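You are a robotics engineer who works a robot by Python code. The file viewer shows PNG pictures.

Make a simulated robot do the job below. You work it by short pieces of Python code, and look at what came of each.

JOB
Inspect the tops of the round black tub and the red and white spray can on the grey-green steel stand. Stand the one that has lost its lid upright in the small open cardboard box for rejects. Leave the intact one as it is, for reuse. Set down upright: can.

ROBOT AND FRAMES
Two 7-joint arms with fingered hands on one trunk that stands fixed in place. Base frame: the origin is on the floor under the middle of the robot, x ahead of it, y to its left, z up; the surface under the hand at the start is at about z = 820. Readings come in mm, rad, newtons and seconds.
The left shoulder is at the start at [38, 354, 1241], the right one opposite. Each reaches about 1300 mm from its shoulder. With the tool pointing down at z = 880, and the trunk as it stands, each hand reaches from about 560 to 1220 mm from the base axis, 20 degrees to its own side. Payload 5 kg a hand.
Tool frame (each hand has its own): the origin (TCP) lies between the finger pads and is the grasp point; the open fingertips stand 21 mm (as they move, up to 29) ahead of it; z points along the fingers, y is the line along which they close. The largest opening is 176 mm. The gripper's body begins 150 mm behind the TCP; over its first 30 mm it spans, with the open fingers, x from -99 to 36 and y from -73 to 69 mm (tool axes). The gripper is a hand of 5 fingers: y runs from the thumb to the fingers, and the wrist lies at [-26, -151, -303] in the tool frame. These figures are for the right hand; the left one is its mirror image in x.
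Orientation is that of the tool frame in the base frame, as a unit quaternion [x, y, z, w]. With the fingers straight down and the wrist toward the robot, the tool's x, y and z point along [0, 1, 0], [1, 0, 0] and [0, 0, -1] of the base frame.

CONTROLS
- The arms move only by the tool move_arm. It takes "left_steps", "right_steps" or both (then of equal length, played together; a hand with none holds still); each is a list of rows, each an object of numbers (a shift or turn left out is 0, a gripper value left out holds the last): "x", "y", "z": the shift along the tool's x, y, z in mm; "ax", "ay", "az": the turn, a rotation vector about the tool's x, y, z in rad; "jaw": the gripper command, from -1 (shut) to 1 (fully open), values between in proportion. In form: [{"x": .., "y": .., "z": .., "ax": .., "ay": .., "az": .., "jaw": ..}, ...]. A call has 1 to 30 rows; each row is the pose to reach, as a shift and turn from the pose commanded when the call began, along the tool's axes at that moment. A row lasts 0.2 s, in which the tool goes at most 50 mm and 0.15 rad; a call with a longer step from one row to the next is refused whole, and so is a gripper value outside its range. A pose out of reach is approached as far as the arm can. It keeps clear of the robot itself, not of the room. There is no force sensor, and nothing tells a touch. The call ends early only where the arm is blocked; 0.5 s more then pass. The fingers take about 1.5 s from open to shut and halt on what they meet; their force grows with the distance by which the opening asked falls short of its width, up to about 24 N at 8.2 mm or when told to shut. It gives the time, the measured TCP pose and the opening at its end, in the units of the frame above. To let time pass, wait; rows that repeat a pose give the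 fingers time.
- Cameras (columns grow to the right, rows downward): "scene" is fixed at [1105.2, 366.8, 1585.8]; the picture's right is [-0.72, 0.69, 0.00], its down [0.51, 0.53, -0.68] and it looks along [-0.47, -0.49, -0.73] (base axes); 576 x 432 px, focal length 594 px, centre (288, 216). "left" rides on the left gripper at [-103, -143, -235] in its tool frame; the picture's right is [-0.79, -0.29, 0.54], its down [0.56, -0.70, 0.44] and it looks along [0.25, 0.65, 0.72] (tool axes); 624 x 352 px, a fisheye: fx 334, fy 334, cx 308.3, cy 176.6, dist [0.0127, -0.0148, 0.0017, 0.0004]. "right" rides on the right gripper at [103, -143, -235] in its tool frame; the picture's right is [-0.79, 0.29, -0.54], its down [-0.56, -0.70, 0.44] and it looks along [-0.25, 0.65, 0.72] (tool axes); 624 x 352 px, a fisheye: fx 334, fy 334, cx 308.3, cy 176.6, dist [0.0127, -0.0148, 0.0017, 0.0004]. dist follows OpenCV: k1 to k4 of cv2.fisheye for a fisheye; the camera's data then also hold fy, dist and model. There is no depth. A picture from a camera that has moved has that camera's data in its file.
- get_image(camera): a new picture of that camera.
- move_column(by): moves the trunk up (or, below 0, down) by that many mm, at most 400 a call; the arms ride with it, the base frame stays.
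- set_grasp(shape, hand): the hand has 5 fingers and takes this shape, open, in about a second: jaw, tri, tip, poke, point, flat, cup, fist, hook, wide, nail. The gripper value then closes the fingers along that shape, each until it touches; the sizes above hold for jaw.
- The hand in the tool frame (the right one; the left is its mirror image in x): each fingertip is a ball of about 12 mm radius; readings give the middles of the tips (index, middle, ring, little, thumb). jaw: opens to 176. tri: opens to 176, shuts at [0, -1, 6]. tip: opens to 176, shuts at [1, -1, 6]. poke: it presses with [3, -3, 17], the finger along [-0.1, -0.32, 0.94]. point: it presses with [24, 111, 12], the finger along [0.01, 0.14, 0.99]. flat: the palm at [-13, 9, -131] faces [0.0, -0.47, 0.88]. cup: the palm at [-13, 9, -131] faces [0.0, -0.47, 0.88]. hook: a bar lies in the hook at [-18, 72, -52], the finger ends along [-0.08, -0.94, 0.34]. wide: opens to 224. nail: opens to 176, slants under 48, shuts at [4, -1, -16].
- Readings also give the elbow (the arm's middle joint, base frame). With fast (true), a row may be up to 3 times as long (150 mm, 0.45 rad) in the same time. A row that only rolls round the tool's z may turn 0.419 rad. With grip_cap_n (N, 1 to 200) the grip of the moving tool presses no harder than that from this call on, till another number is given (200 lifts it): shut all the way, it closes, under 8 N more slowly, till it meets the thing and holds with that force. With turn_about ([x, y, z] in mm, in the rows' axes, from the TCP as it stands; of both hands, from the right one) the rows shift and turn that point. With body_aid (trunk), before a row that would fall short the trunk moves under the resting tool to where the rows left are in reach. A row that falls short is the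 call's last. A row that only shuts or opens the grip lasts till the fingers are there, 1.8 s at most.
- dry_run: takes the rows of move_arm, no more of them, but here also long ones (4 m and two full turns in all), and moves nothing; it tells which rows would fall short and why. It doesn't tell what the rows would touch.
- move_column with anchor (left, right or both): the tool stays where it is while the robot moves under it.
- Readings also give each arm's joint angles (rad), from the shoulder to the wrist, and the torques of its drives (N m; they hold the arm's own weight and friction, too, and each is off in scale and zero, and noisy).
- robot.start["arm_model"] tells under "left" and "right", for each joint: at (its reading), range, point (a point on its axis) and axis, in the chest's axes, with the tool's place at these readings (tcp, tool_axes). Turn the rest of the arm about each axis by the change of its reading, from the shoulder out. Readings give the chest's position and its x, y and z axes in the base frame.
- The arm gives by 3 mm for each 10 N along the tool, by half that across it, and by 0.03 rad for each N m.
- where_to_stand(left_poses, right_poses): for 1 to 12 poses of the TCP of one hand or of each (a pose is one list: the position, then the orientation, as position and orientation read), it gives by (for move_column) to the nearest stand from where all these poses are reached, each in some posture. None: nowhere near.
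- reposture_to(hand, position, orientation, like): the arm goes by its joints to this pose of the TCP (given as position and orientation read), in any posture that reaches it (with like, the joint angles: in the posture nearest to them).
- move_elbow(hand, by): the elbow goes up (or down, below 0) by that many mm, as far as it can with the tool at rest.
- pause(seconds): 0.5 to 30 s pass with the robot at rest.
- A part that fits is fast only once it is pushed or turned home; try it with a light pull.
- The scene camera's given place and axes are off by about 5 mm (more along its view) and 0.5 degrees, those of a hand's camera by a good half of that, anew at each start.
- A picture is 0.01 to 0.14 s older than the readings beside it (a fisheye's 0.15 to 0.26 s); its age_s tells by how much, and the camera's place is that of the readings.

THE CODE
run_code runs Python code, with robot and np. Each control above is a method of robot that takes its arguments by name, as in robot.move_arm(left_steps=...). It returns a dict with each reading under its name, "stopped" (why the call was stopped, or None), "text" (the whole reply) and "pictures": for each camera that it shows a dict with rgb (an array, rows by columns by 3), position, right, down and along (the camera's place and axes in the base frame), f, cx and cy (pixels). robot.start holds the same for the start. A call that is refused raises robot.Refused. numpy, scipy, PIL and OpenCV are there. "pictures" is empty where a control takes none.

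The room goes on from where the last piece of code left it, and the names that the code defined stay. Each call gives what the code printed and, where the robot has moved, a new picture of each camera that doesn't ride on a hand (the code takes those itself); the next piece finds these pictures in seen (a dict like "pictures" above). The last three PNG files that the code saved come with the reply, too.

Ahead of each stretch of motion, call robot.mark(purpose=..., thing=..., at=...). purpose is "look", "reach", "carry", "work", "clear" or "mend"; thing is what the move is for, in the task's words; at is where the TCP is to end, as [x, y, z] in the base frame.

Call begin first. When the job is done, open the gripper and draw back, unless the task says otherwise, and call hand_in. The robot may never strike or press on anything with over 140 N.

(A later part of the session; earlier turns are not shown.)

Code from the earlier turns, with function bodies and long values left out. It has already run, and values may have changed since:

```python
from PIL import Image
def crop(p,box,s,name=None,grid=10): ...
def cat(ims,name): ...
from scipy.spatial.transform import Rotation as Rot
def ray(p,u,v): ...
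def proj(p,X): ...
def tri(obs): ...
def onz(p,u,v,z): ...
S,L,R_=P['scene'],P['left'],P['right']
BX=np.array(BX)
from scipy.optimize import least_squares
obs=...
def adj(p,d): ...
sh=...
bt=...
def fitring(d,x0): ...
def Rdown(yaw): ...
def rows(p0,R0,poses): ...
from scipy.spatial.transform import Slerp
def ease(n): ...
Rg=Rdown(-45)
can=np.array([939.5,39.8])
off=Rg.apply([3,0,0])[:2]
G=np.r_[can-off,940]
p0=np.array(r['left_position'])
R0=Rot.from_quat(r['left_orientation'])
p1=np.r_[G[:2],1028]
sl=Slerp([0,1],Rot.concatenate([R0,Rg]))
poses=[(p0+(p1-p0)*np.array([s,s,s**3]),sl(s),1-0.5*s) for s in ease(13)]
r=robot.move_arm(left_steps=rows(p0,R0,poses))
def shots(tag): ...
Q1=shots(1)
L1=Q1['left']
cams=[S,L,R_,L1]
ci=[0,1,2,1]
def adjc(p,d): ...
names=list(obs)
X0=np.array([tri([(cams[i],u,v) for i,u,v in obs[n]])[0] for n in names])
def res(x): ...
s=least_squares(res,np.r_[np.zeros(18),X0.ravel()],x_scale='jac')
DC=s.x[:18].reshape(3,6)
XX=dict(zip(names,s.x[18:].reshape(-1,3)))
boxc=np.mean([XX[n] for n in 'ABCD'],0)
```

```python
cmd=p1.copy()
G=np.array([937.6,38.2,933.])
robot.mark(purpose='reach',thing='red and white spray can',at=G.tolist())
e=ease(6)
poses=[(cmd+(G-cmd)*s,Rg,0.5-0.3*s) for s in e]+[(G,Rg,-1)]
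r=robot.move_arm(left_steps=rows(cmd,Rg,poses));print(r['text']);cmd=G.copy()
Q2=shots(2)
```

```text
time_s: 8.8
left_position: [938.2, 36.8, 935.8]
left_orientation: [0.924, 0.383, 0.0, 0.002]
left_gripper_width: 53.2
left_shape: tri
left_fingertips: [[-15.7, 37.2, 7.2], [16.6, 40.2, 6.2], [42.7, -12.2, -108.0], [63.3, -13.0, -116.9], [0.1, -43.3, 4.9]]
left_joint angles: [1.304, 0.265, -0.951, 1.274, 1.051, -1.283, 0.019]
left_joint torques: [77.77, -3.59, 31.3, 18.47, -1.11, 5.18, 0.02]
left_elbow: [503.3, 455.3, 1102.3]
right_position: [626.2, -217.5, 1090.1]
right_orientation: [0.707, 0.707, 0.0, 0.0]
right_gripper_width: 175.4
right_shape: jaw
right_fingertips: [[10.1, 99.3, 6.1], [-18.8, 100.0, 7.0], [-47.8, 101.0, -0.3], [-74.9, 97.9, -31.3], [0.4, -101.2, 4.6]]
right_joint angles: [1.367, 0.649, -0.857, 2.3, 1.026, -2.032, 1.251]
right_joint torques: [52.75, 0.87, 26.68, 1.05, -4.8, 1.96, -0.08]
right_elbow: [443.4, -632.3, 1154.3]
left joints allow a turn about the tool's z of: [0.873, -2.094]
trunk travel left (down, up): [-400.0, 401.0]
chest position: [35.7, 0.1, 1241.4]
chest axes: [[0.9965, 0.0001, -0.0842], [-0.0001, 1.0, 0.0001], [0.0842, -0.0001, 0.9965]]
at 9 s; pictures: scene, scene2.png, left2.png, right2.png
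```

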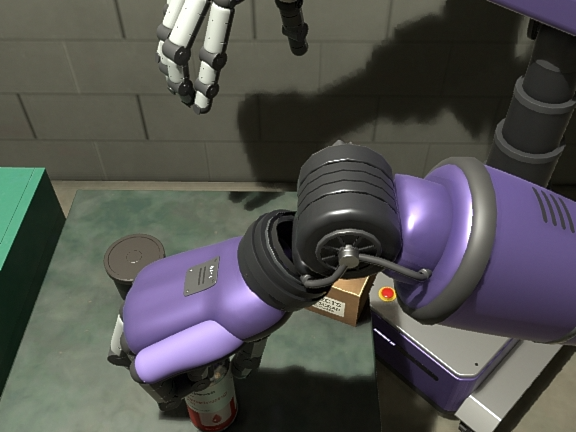

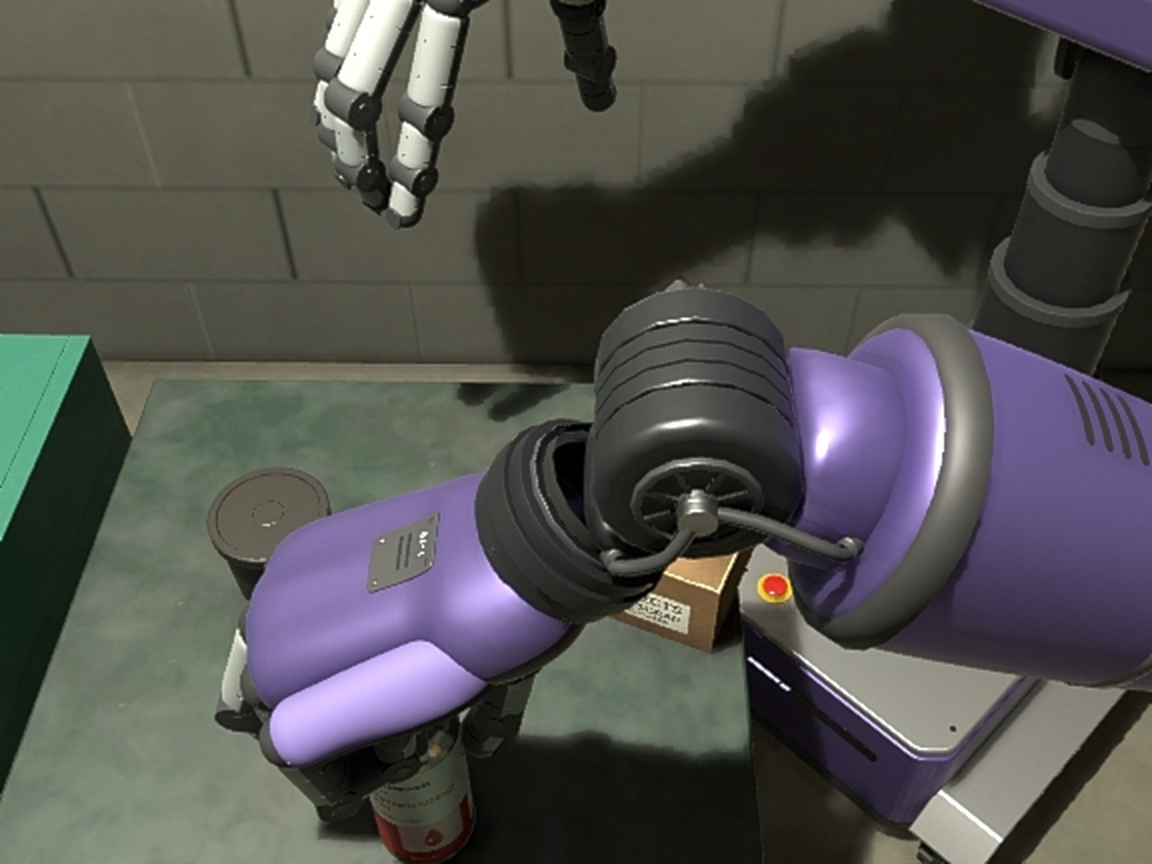

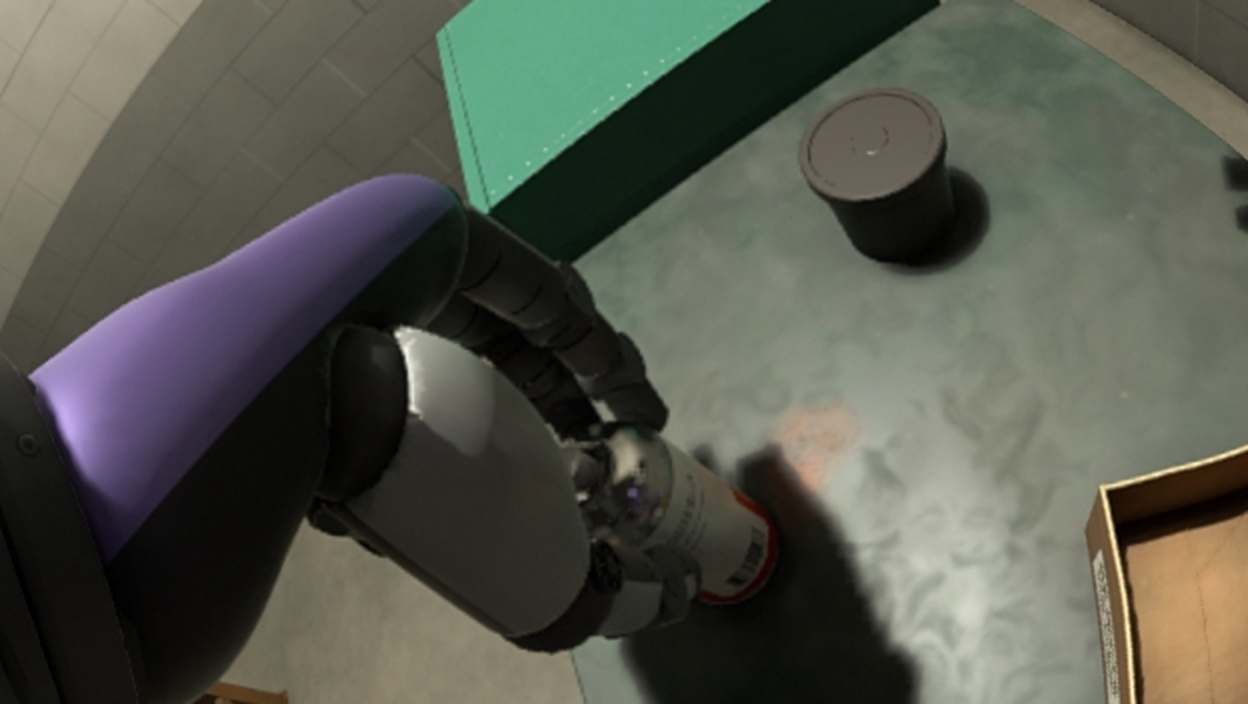

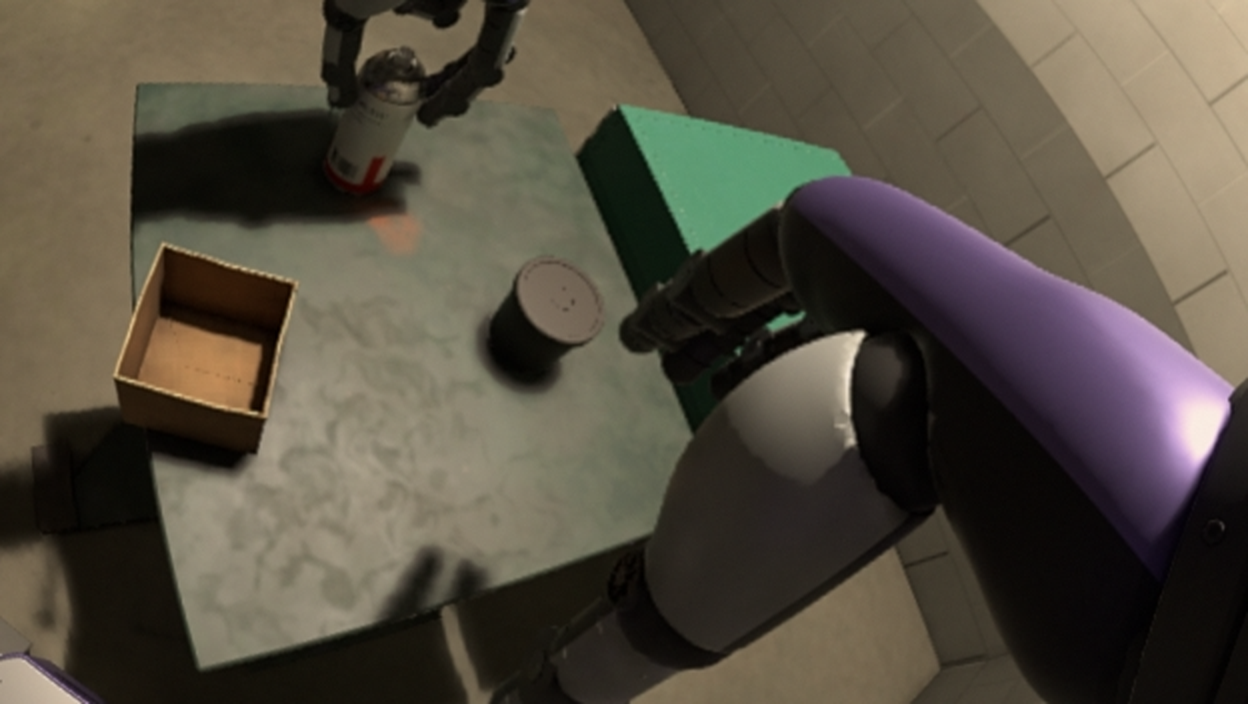

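```python
B=np.array([672.5,16.5,940.])
robot.mark(purpose='carry',thing='red and white spray can',at=B.tolist())
A1=np.r_[B[:2],1042]
c=[cmd,cmd+[0,0,125],np.r_[cmd[:2]*0.7+B[:2]*0.3,1062],np.r_[B[:2]+[20,2],1062],A1]
def bez(c,t):
    c=[np.array(x,float) for x in c]
    while len(c)>1:c=[a+(b-a)*t for a,b in zip(c,c[1:])]
    return c[0]
path=np.array([bez(c,t) for t in ease(16)]);print(path,np.linalg.norm(np.diff(path,axis=0),axis=1).max())
r=robot.move_arm(left_steps=rows(cmd,Rg,[(p,Rg,-1) for p in path]));print(r['text']);cmd=A1.copy()
Q3=shots(3)
```

```text
[[ 937.556   38.196  937.737]
 [ 936.908   38.143  951.004]
 [ 934.208   37.923  970.251]
 [ 927.394   37.368  992.062]
 [ 914.332   36.308 1013.069]
 [ 893.535   34.622 1030.718]
 [ 864.861   32.302 1043.655]
 [ 829.933   29.478 1051.688]
 [ 792.021   26.408 1055.443]
 [ 755.322   23.427 1055.935]
 [ 723.821   20.853 1054.23 ]
 [ 700.147   18.895 1051.282]
 [ 684.901   17.609 1047.921]
 [ 676.759   16.898 1044.874]
 [ 673.348   16.583 1042.758]
 [ 672.5     16.5   1042.   ]] 38.220956020178086
time_s: 12.3
left_position: [671.1, 15.6, 1043.3]
left_orientation: [0.924, 0.383, 0.0, 0.002]
left_gripper_width: 53.5
left_shape: tri
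left_fingertips: [[-15.7, 37.2, 7.2], [15.9, 41.5, 7.2], [44.1, -7.1, -114.0], [65.6, -9.2, -123.9], [-0.9, -43.1, 5.1]]
left_joint angles: [1.293, 0.401, -0.918, 2.009, 1.063, -1.618, 0.55]
left_joint torques: [60.73, -3.11, 33.79, 7.98, -4.01, 4.74, 0.07]
left_elbow: [487.2, 525.9, 1102.4]
right_position: [626.3, -217.4, 1090.0]
right_orientation: [0.707, 0.707, 0.0, 0.0]
right_gripper_width: 175.4
right_shape: jaw
right_fingertips: [[10.1, 99.3, 6.1], [-18.8, 100.0, 7.0], [-47.8, 101.0, -0.3], [-74.9, 97.9, -31.3], [0.4, -101.2, 4.6]]
right_joint angles: [1.367, 0.648, -0.857, 2.299, 1.028, -2.033, 1.251]
right_joint torques: [52.46, 1.48, 26.25, 0.0, -4.81, 2.1, -0.03]
right_elbow: [446.6, -629.5, 1151.3]
left joints allow a turn about the tool's z of: [3.316, -2.967]
trunk travel left (down, up): [-400.0, 401.0]
chest position: [35.8, 0.1, 1240.8]
chest axes: [[0.9964, 0.0001, -0.0845], [-0.0001, 1.0, 0.0001], [0.0845, -0.0001, 0.9964]]
at 12 s; pictures: scene, scene3.png, left3.png, right3.png
```

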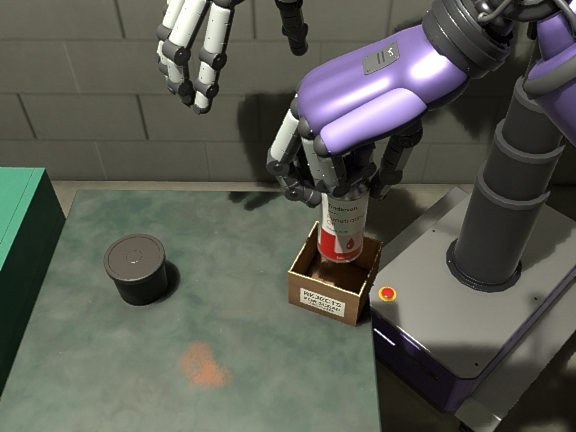

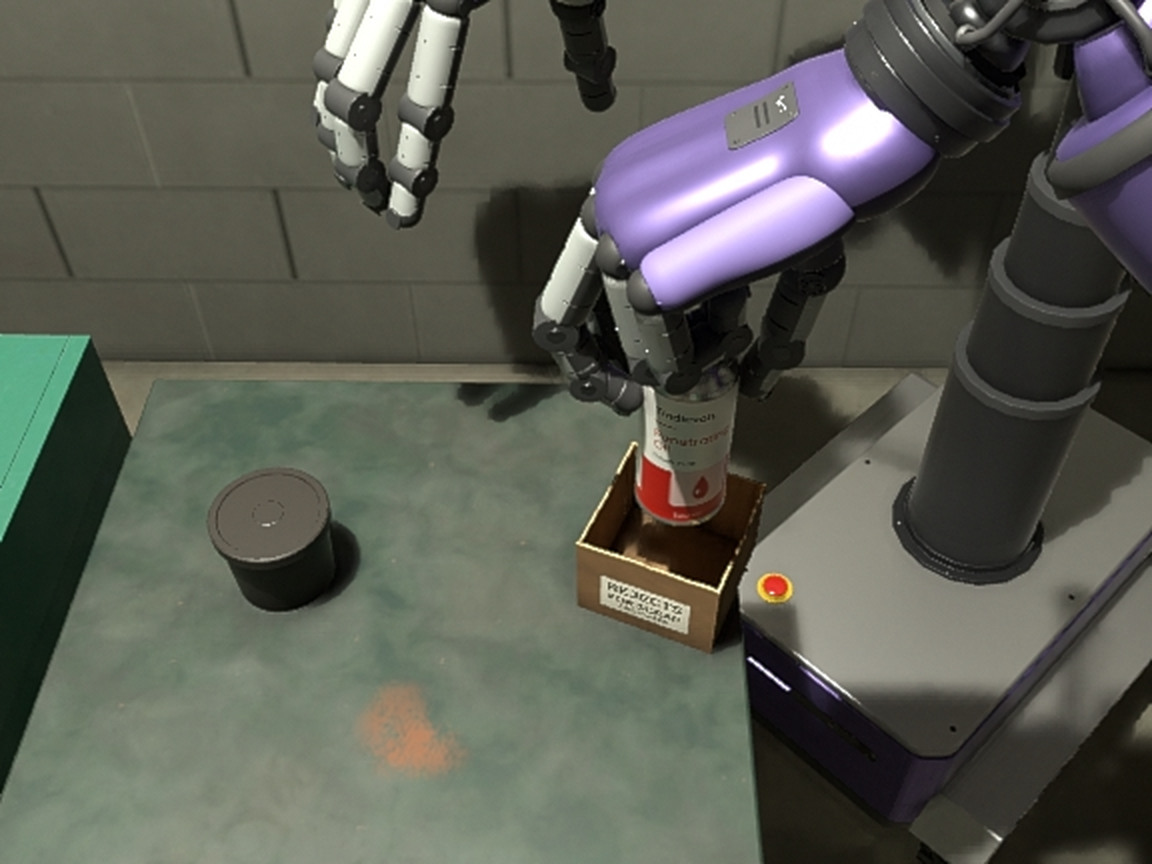

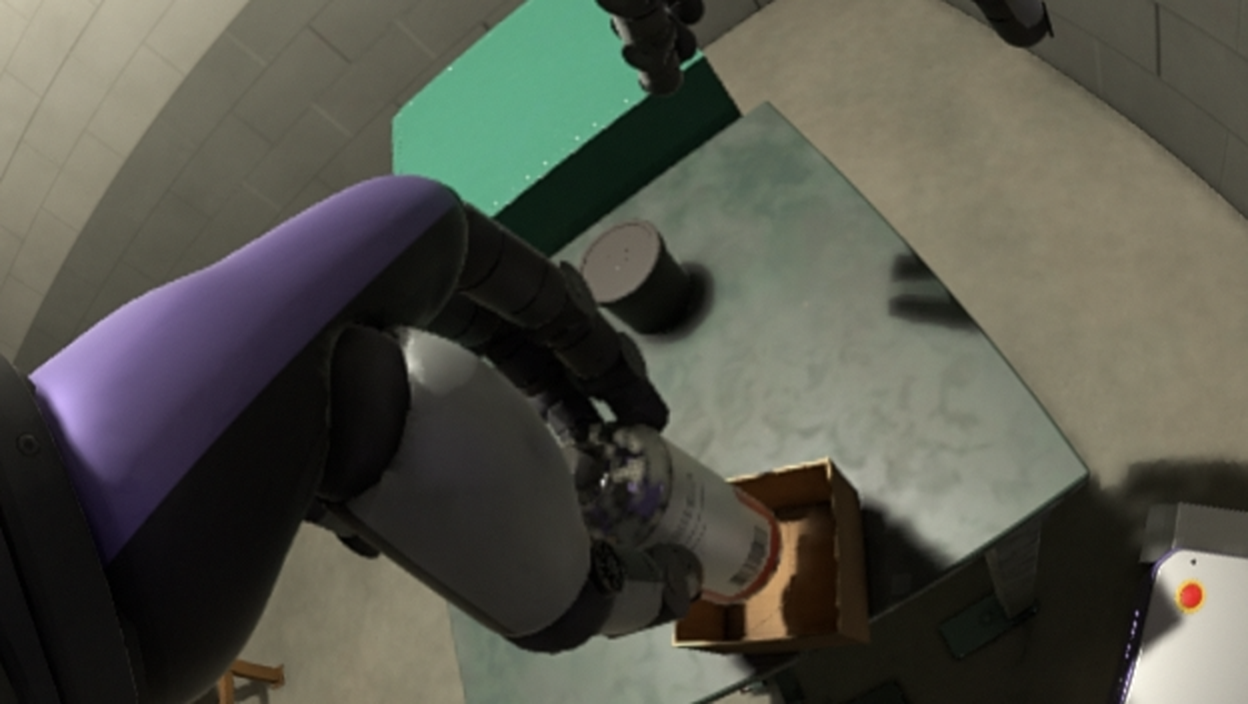

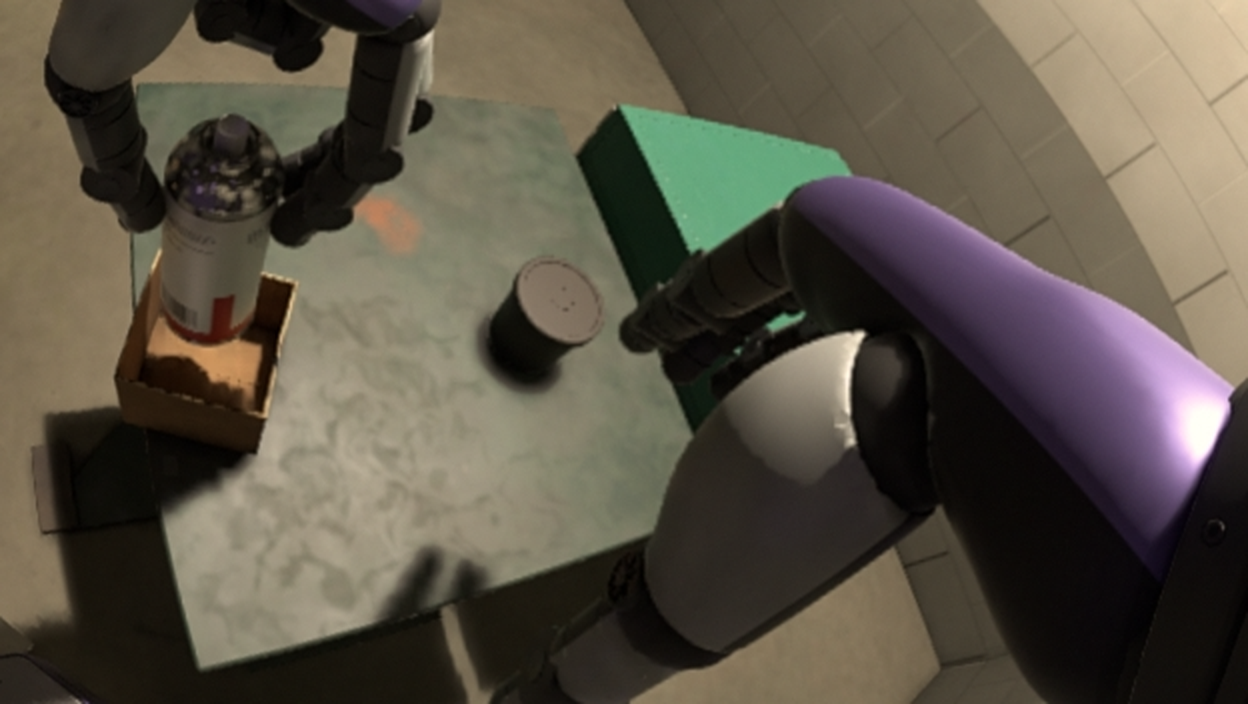

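```python
C3=[adjc(Q3[c],DC[i]) for i,c in enumerate(['scene','left','right'])]
def overlay(p,box,s,curves):
    from PIL import ImageDraw
    im=crop(p,box,s);d=ImageDraw.Draw(im)
    for X,col in curves:
        for u,v in proj(p,X):
            x,y=(u-box[0]+.5)*s,(v-box[1]+.5)*s;d.ellipse([x-1.2,y-1.2,x+1.2,y+1.2],fill=col)
    return im
th=np.linspace(0,2*np.pi,40)
def ring(c,r):return np.array(c)+np.stack([r*np.cos(th),r*np.sin(th),0*th],1)
dl=np.array([671.1,15.6,1043.3])-np.array([938.2,36.8,935.8])
cur=[(ring(np.array([937.8,37.5,820.2])+dl,32.8),'cyan'),(ring(np.array([937.2,38,944.4])+dl,31.8),'cyan'),(np.array([XX['noz']+dl]),'red'),(np.array([XX[n] for n in 'ABCD']),'lime')]
cat([overlay(C3[0],(280,160,400,330),5,cur),overlay(C3[1],(280,200,440,335),5,cur),overlay(C3[2],(50,50,160,235),5,cur)],'a.png')
print(np.array([937.8,37.5,820.2])+dl,boxc)
```

```text
[670.7  16.3 927.7] [670.97   15.811 895.795]
at 12 s; pictures: a.png
```

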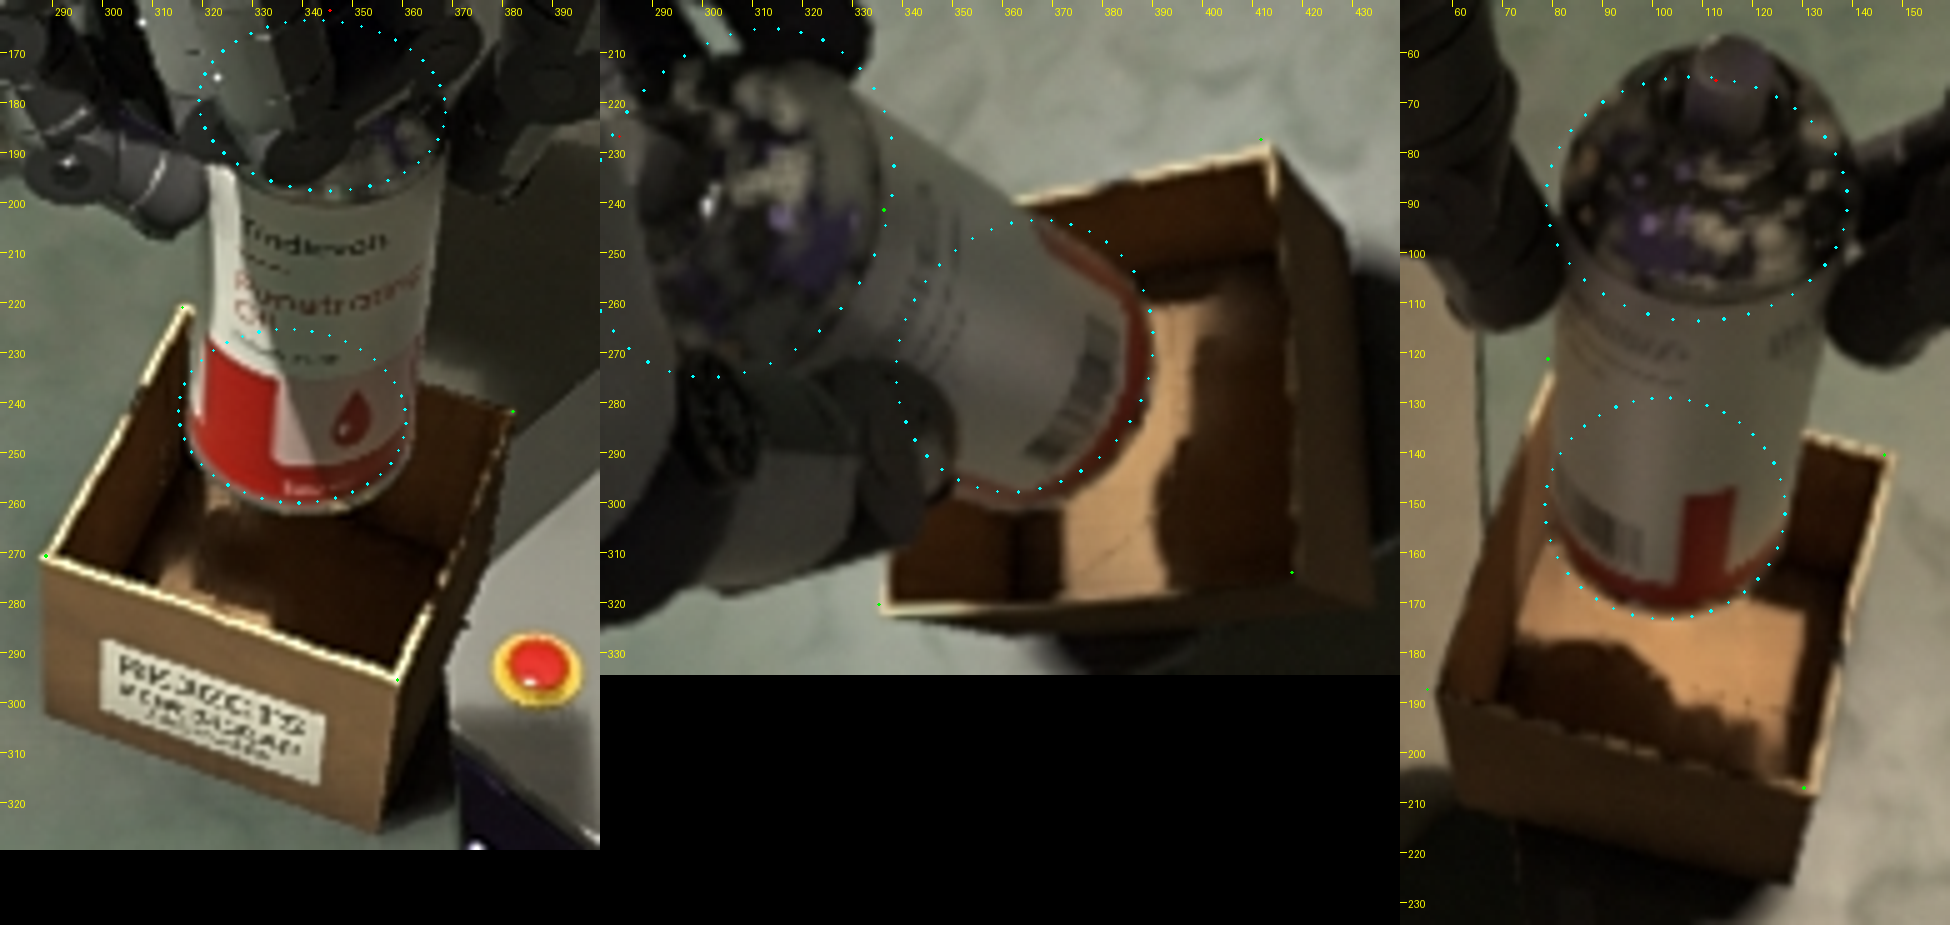

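```python
B=np.array([673.,16.,936.3])
robot.mark(purpose='carry',thing='red and white spray can',at=B.tolist())
r=robot.move_arm(left_steps=rows(cmd,Rg,[(cmd+(B-cmd)*s,Rg,-1) for s in ease(10)]));print(r['text']);cmd=B.copy()
Q4=shots(4)
```

```text
time_s: 14.7
left_position: [671.1, 16.0, 941.1]
left_orientation: [0.924, 0.383, 0.0, 0.002]
left_gripper_width: 53.5
left_shape: tri
left_fingertips: [[-15.2, 36.1, 6.9], [14.9, 40.2, 6.2], [44.1, -7.1, -114.0], [65.6, -9.2, -123.9], [-0.9, -43.1, 5.1]]
left_joint angles: [1.157, 0.447, -0.997, 2.033, 0.939, -1.497, 0.525]
left_joint torques: [57.98, -1.71, 32.2, 11.75, -3.86, 4.58, 0.04]
left_elbow: [457.0, 540.9, 1044.4]
right_position: [626.2, -217.4, 1090.2]
right_orientation: [0.707, 0.707, 0.0, 0.0]
right_gripper_width: 175.4
right_shape: jaw
right_fingertips: [[10.1, 99.3, 6.1], [-18.8, 100.0, 7.0], [-47.8, 101.0, -0.3], [-74.9, 97.9, -31.3], [0.4, -101.2, 4.6]]
right_joint angles: [1.367, 0.648, -0.857, 2.299, 1.026, -2.032, 1.251]
right_joint torques: [52.09, -0.02, 25.54, 1.07, -4.87, 1.89, -0.01]
right_elbow: [440.9, -633.1, 1153.4]
left joints allow a turn about the tool's z of: [3.316, -2.443]
trunk travel left (down, up): [-400.0, 401.0]
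chest position: [35.5, 0.1, 1241.3]
chest axes: [[0.9965, 0.0, -0.0841], [0.0, 1.0, 0.0001], [0.0841, 0.0, 0.9965]]
at 15 s; pictures: scene, scene4.png, left4.png, right4.png
```

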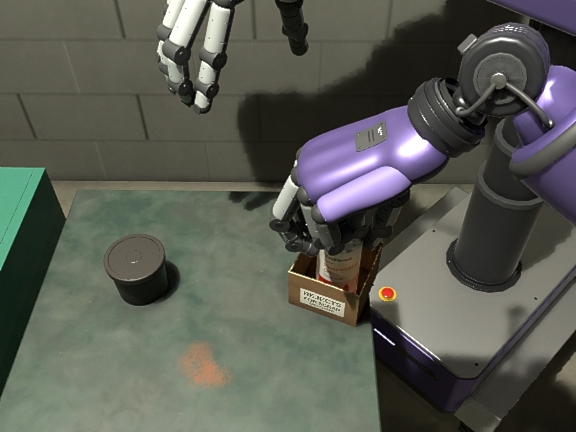

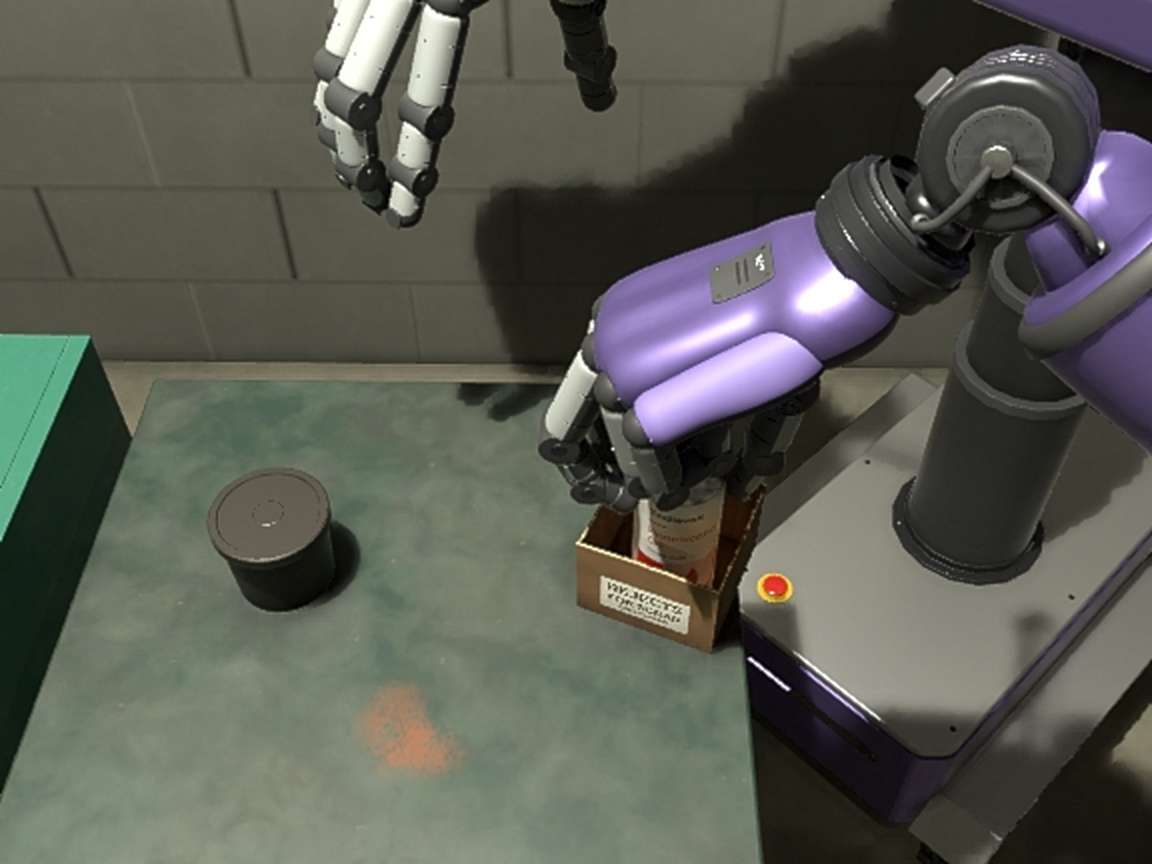

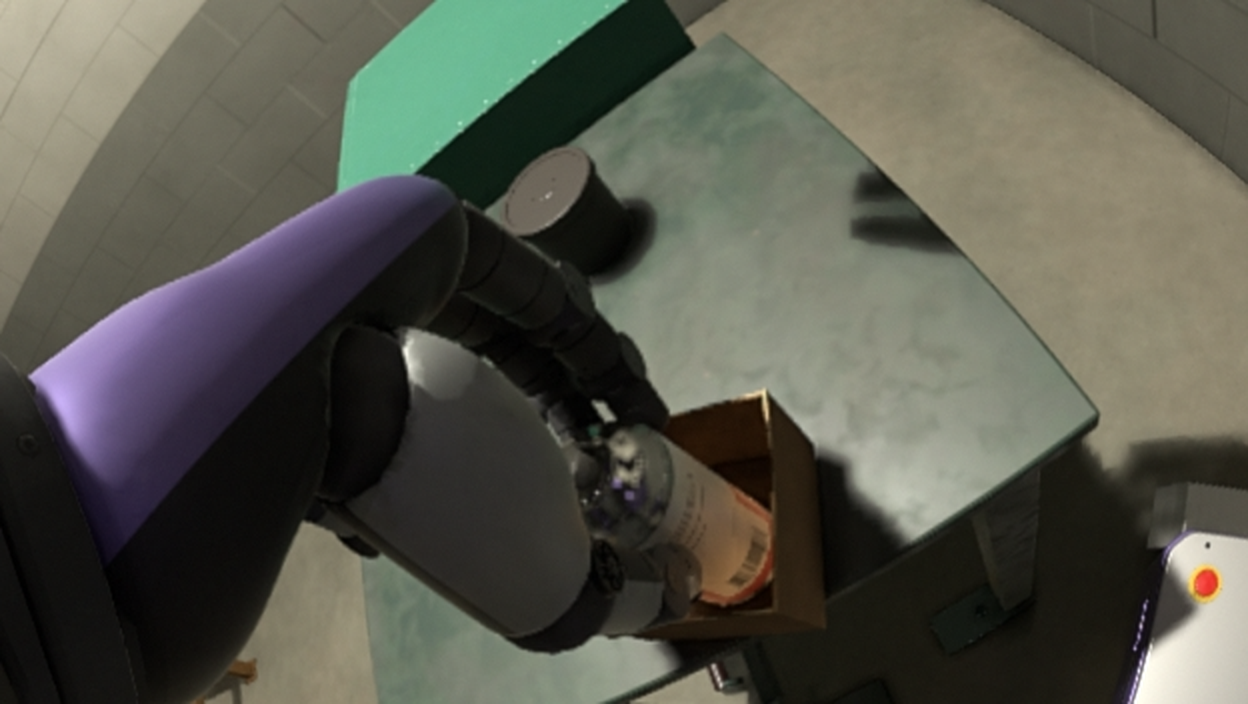

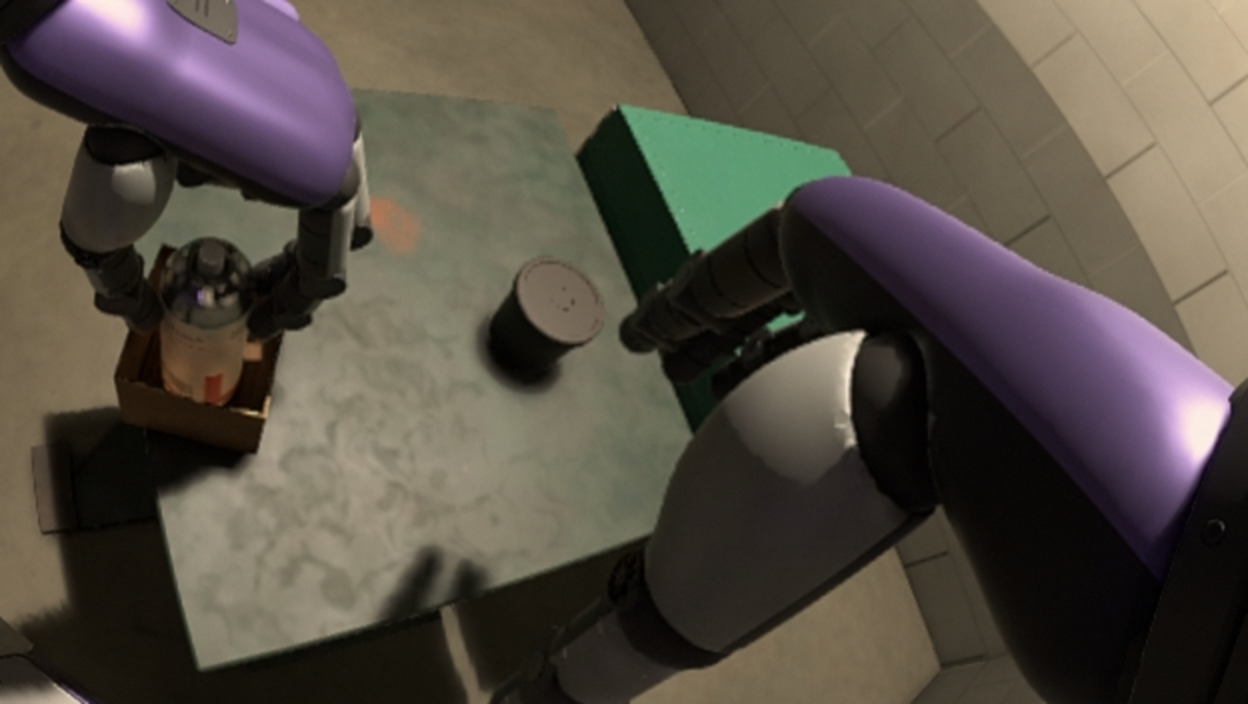

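```python
E=np.array([660.,190.,1075.])
robot.mark(purpose='clear',thing='red and white spray can',at=E.tolist())
c=[cmd,cmd+[0,0,90],cmd+[0,0,140],cmd+[0,30,140],E]
path=np.array([bez(c,t) for t in ease(12)]);print(path)
poses=[(cmd,Rg,0.5)]+[(p,Rg,min(1,0.5+0.1*max(0,i-2))) for i,p in enumerate(path)]
r=robot.move_arm(left_steps=rows(cmd,Rg,poses));print(r['text']);cmd=E.copy()
Q5=shots(5)
```

```text
[[ 673.      16.001  942.363]
 [ 673.      16.037  959.328]
 [ 672.994   16.402  983.775]
 [ 672.949   18.086 1010.904]
 [ 672.755   23.126 1035.823]
 [ 672.188   34.375 1054.969]
 [ 670.96    54.396 1067.048]
 [ 668.887   83.711 1072.998]
 [ 666.1    119.286 1075.009]
 [ 663.149  154.385 1075.256]
 [ 660.864  180.384 1075.085]
 [ 660.     190.    1075.   ]]
time_s: 19.1
left_position: [660.7, 189.2, 1077.1]
left_orientation: [0.924, 0.383, -0.002, 0.003]
left_gripper_width: 170.3
left_shape: tri
left_fingertips: [[-15.2, 100.3, 6.1], [15.6, 100.2, 6.8], [43.3, -11.5, -97.2], [63.9, -14.1, -108.1], [-0.2, -100.7, 3.9]]
left_joint angles: [1.243, 0.712, -0.731, 2.117, 1.292, -1.607, 0.389]
left_joint torques: [54.71, 5.36, 30.58, 3.34, -2.99, 4.92, 0.08]
left_elbow: [411.6, 662.8, 1112.5]
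right_position: [626.3, -217.4, 1090.0]
right_orientation: [0.707, 0.707, 0.0, 0.0]
right_gripper_width: 175.4
right_shape: jaw
right_fingertips: [[10.1, 99.3, 6.1], [-18.8, 100.0, 7.0], [-47.8, 101.0, -0.3], [-74.9, 97.9, -31.3], [0.4, -101.2, 4.6]]
right_joint angles: [1.368, 0.648, -0.855, 2.299, 1.03, -2.033, 1.251]
right_joint torques: [53.05, -0.27, 25.4, 0.17, -4.85, 1.77, -0.11]
right_elbow: [444.4, -632.6, 1150.9]
left joints allow a turn about the tool's z of: [3.316, -2.967]
trunk travel left (down, up): [-400.0, 401.0]
chest position: [35.9, -0.9, 1241.3]
chest axes: [[0.9964, 0.0, -0.0849], [0.0, 1.0, 0.0001], [0.0849, -0.0001, 0.9964]]
at 19 s; pictures: scene, scene5.png, left5.png, right5.png
```

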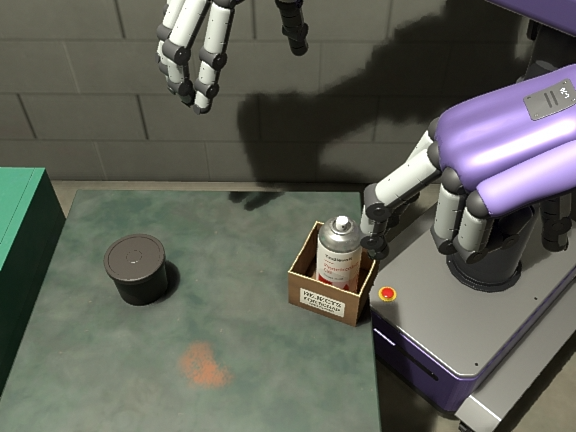

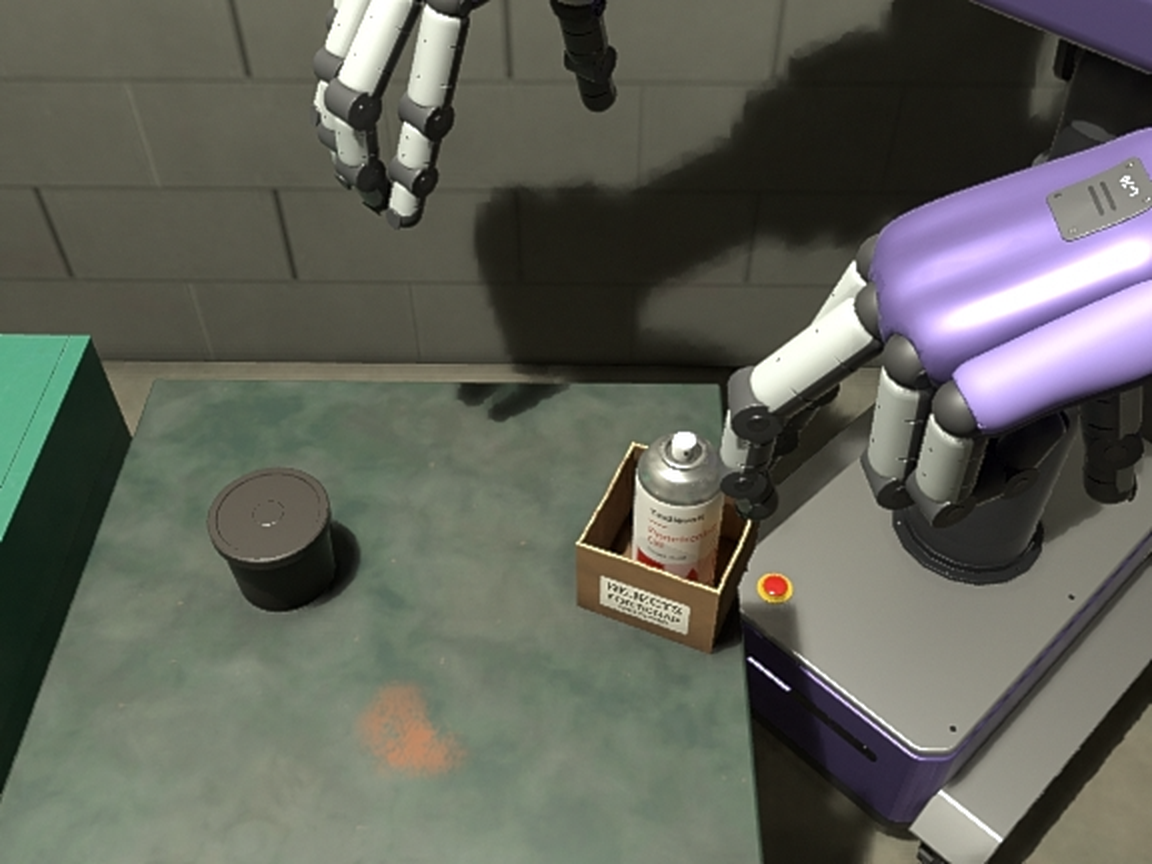

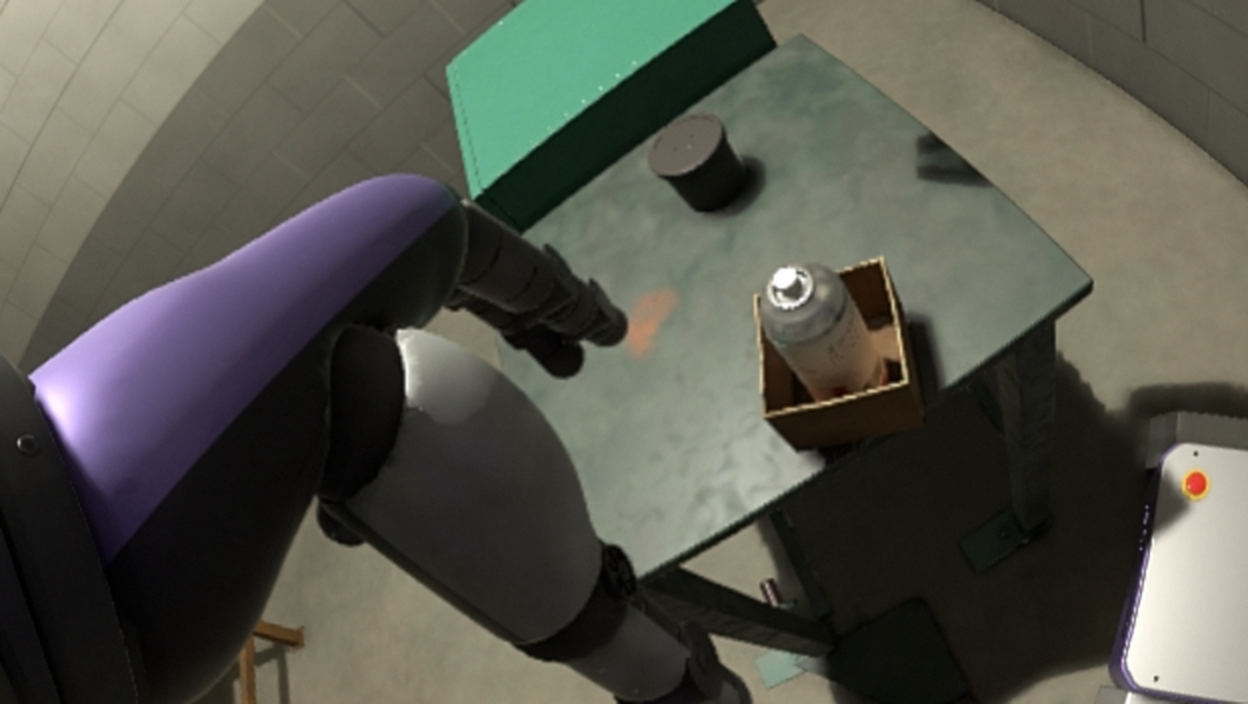

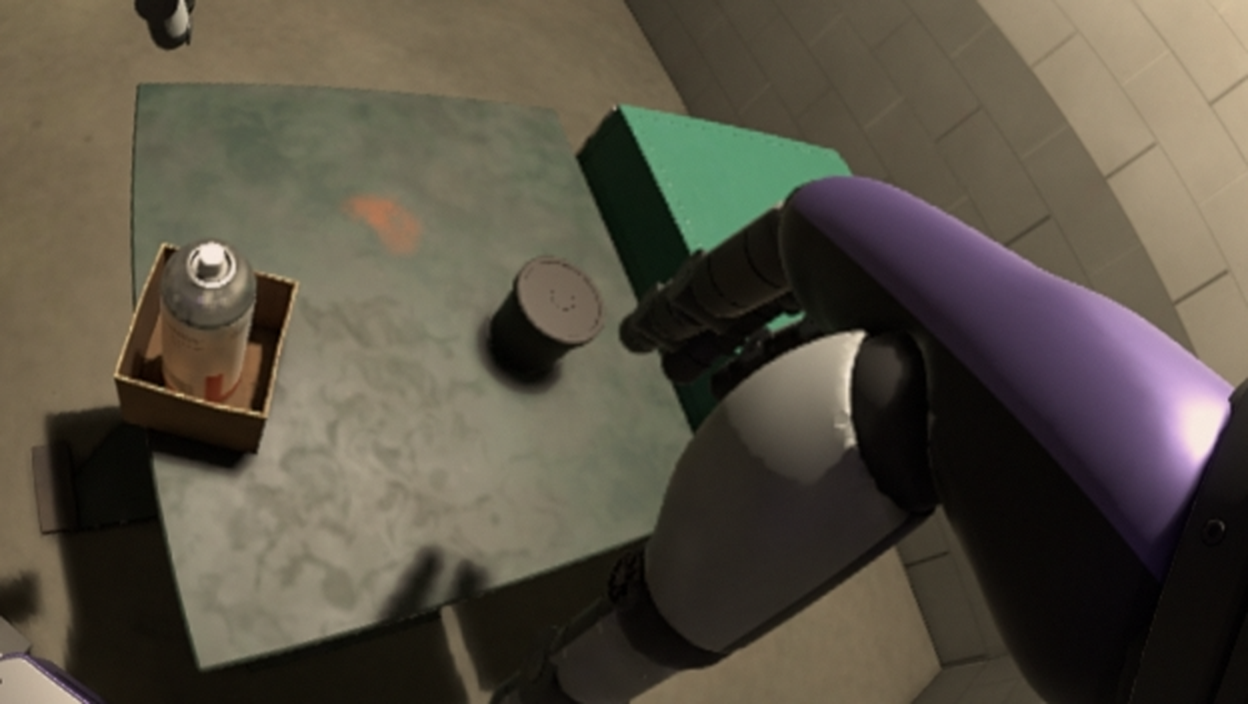

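```python
C5=[adjc(Q5[c],DC[i]) for i,c in enumerate(['scene','left','right'])]
print(tri([(C5[0],342,219.7),(C5[1],392.5,138.5),(C5[2],105,125.5)]),XX['noz'],boxc)
```

```text
(array([671.542,  19.321, 978.769]), array([1.173, 1.724, 2.61 ])) [937.359  38.078 976.628] [670.97   15.811 895.795]
at 19 s; pictures: none, as the robot has not moved
```

Request:
hand_in()

```text
Handed in.
```

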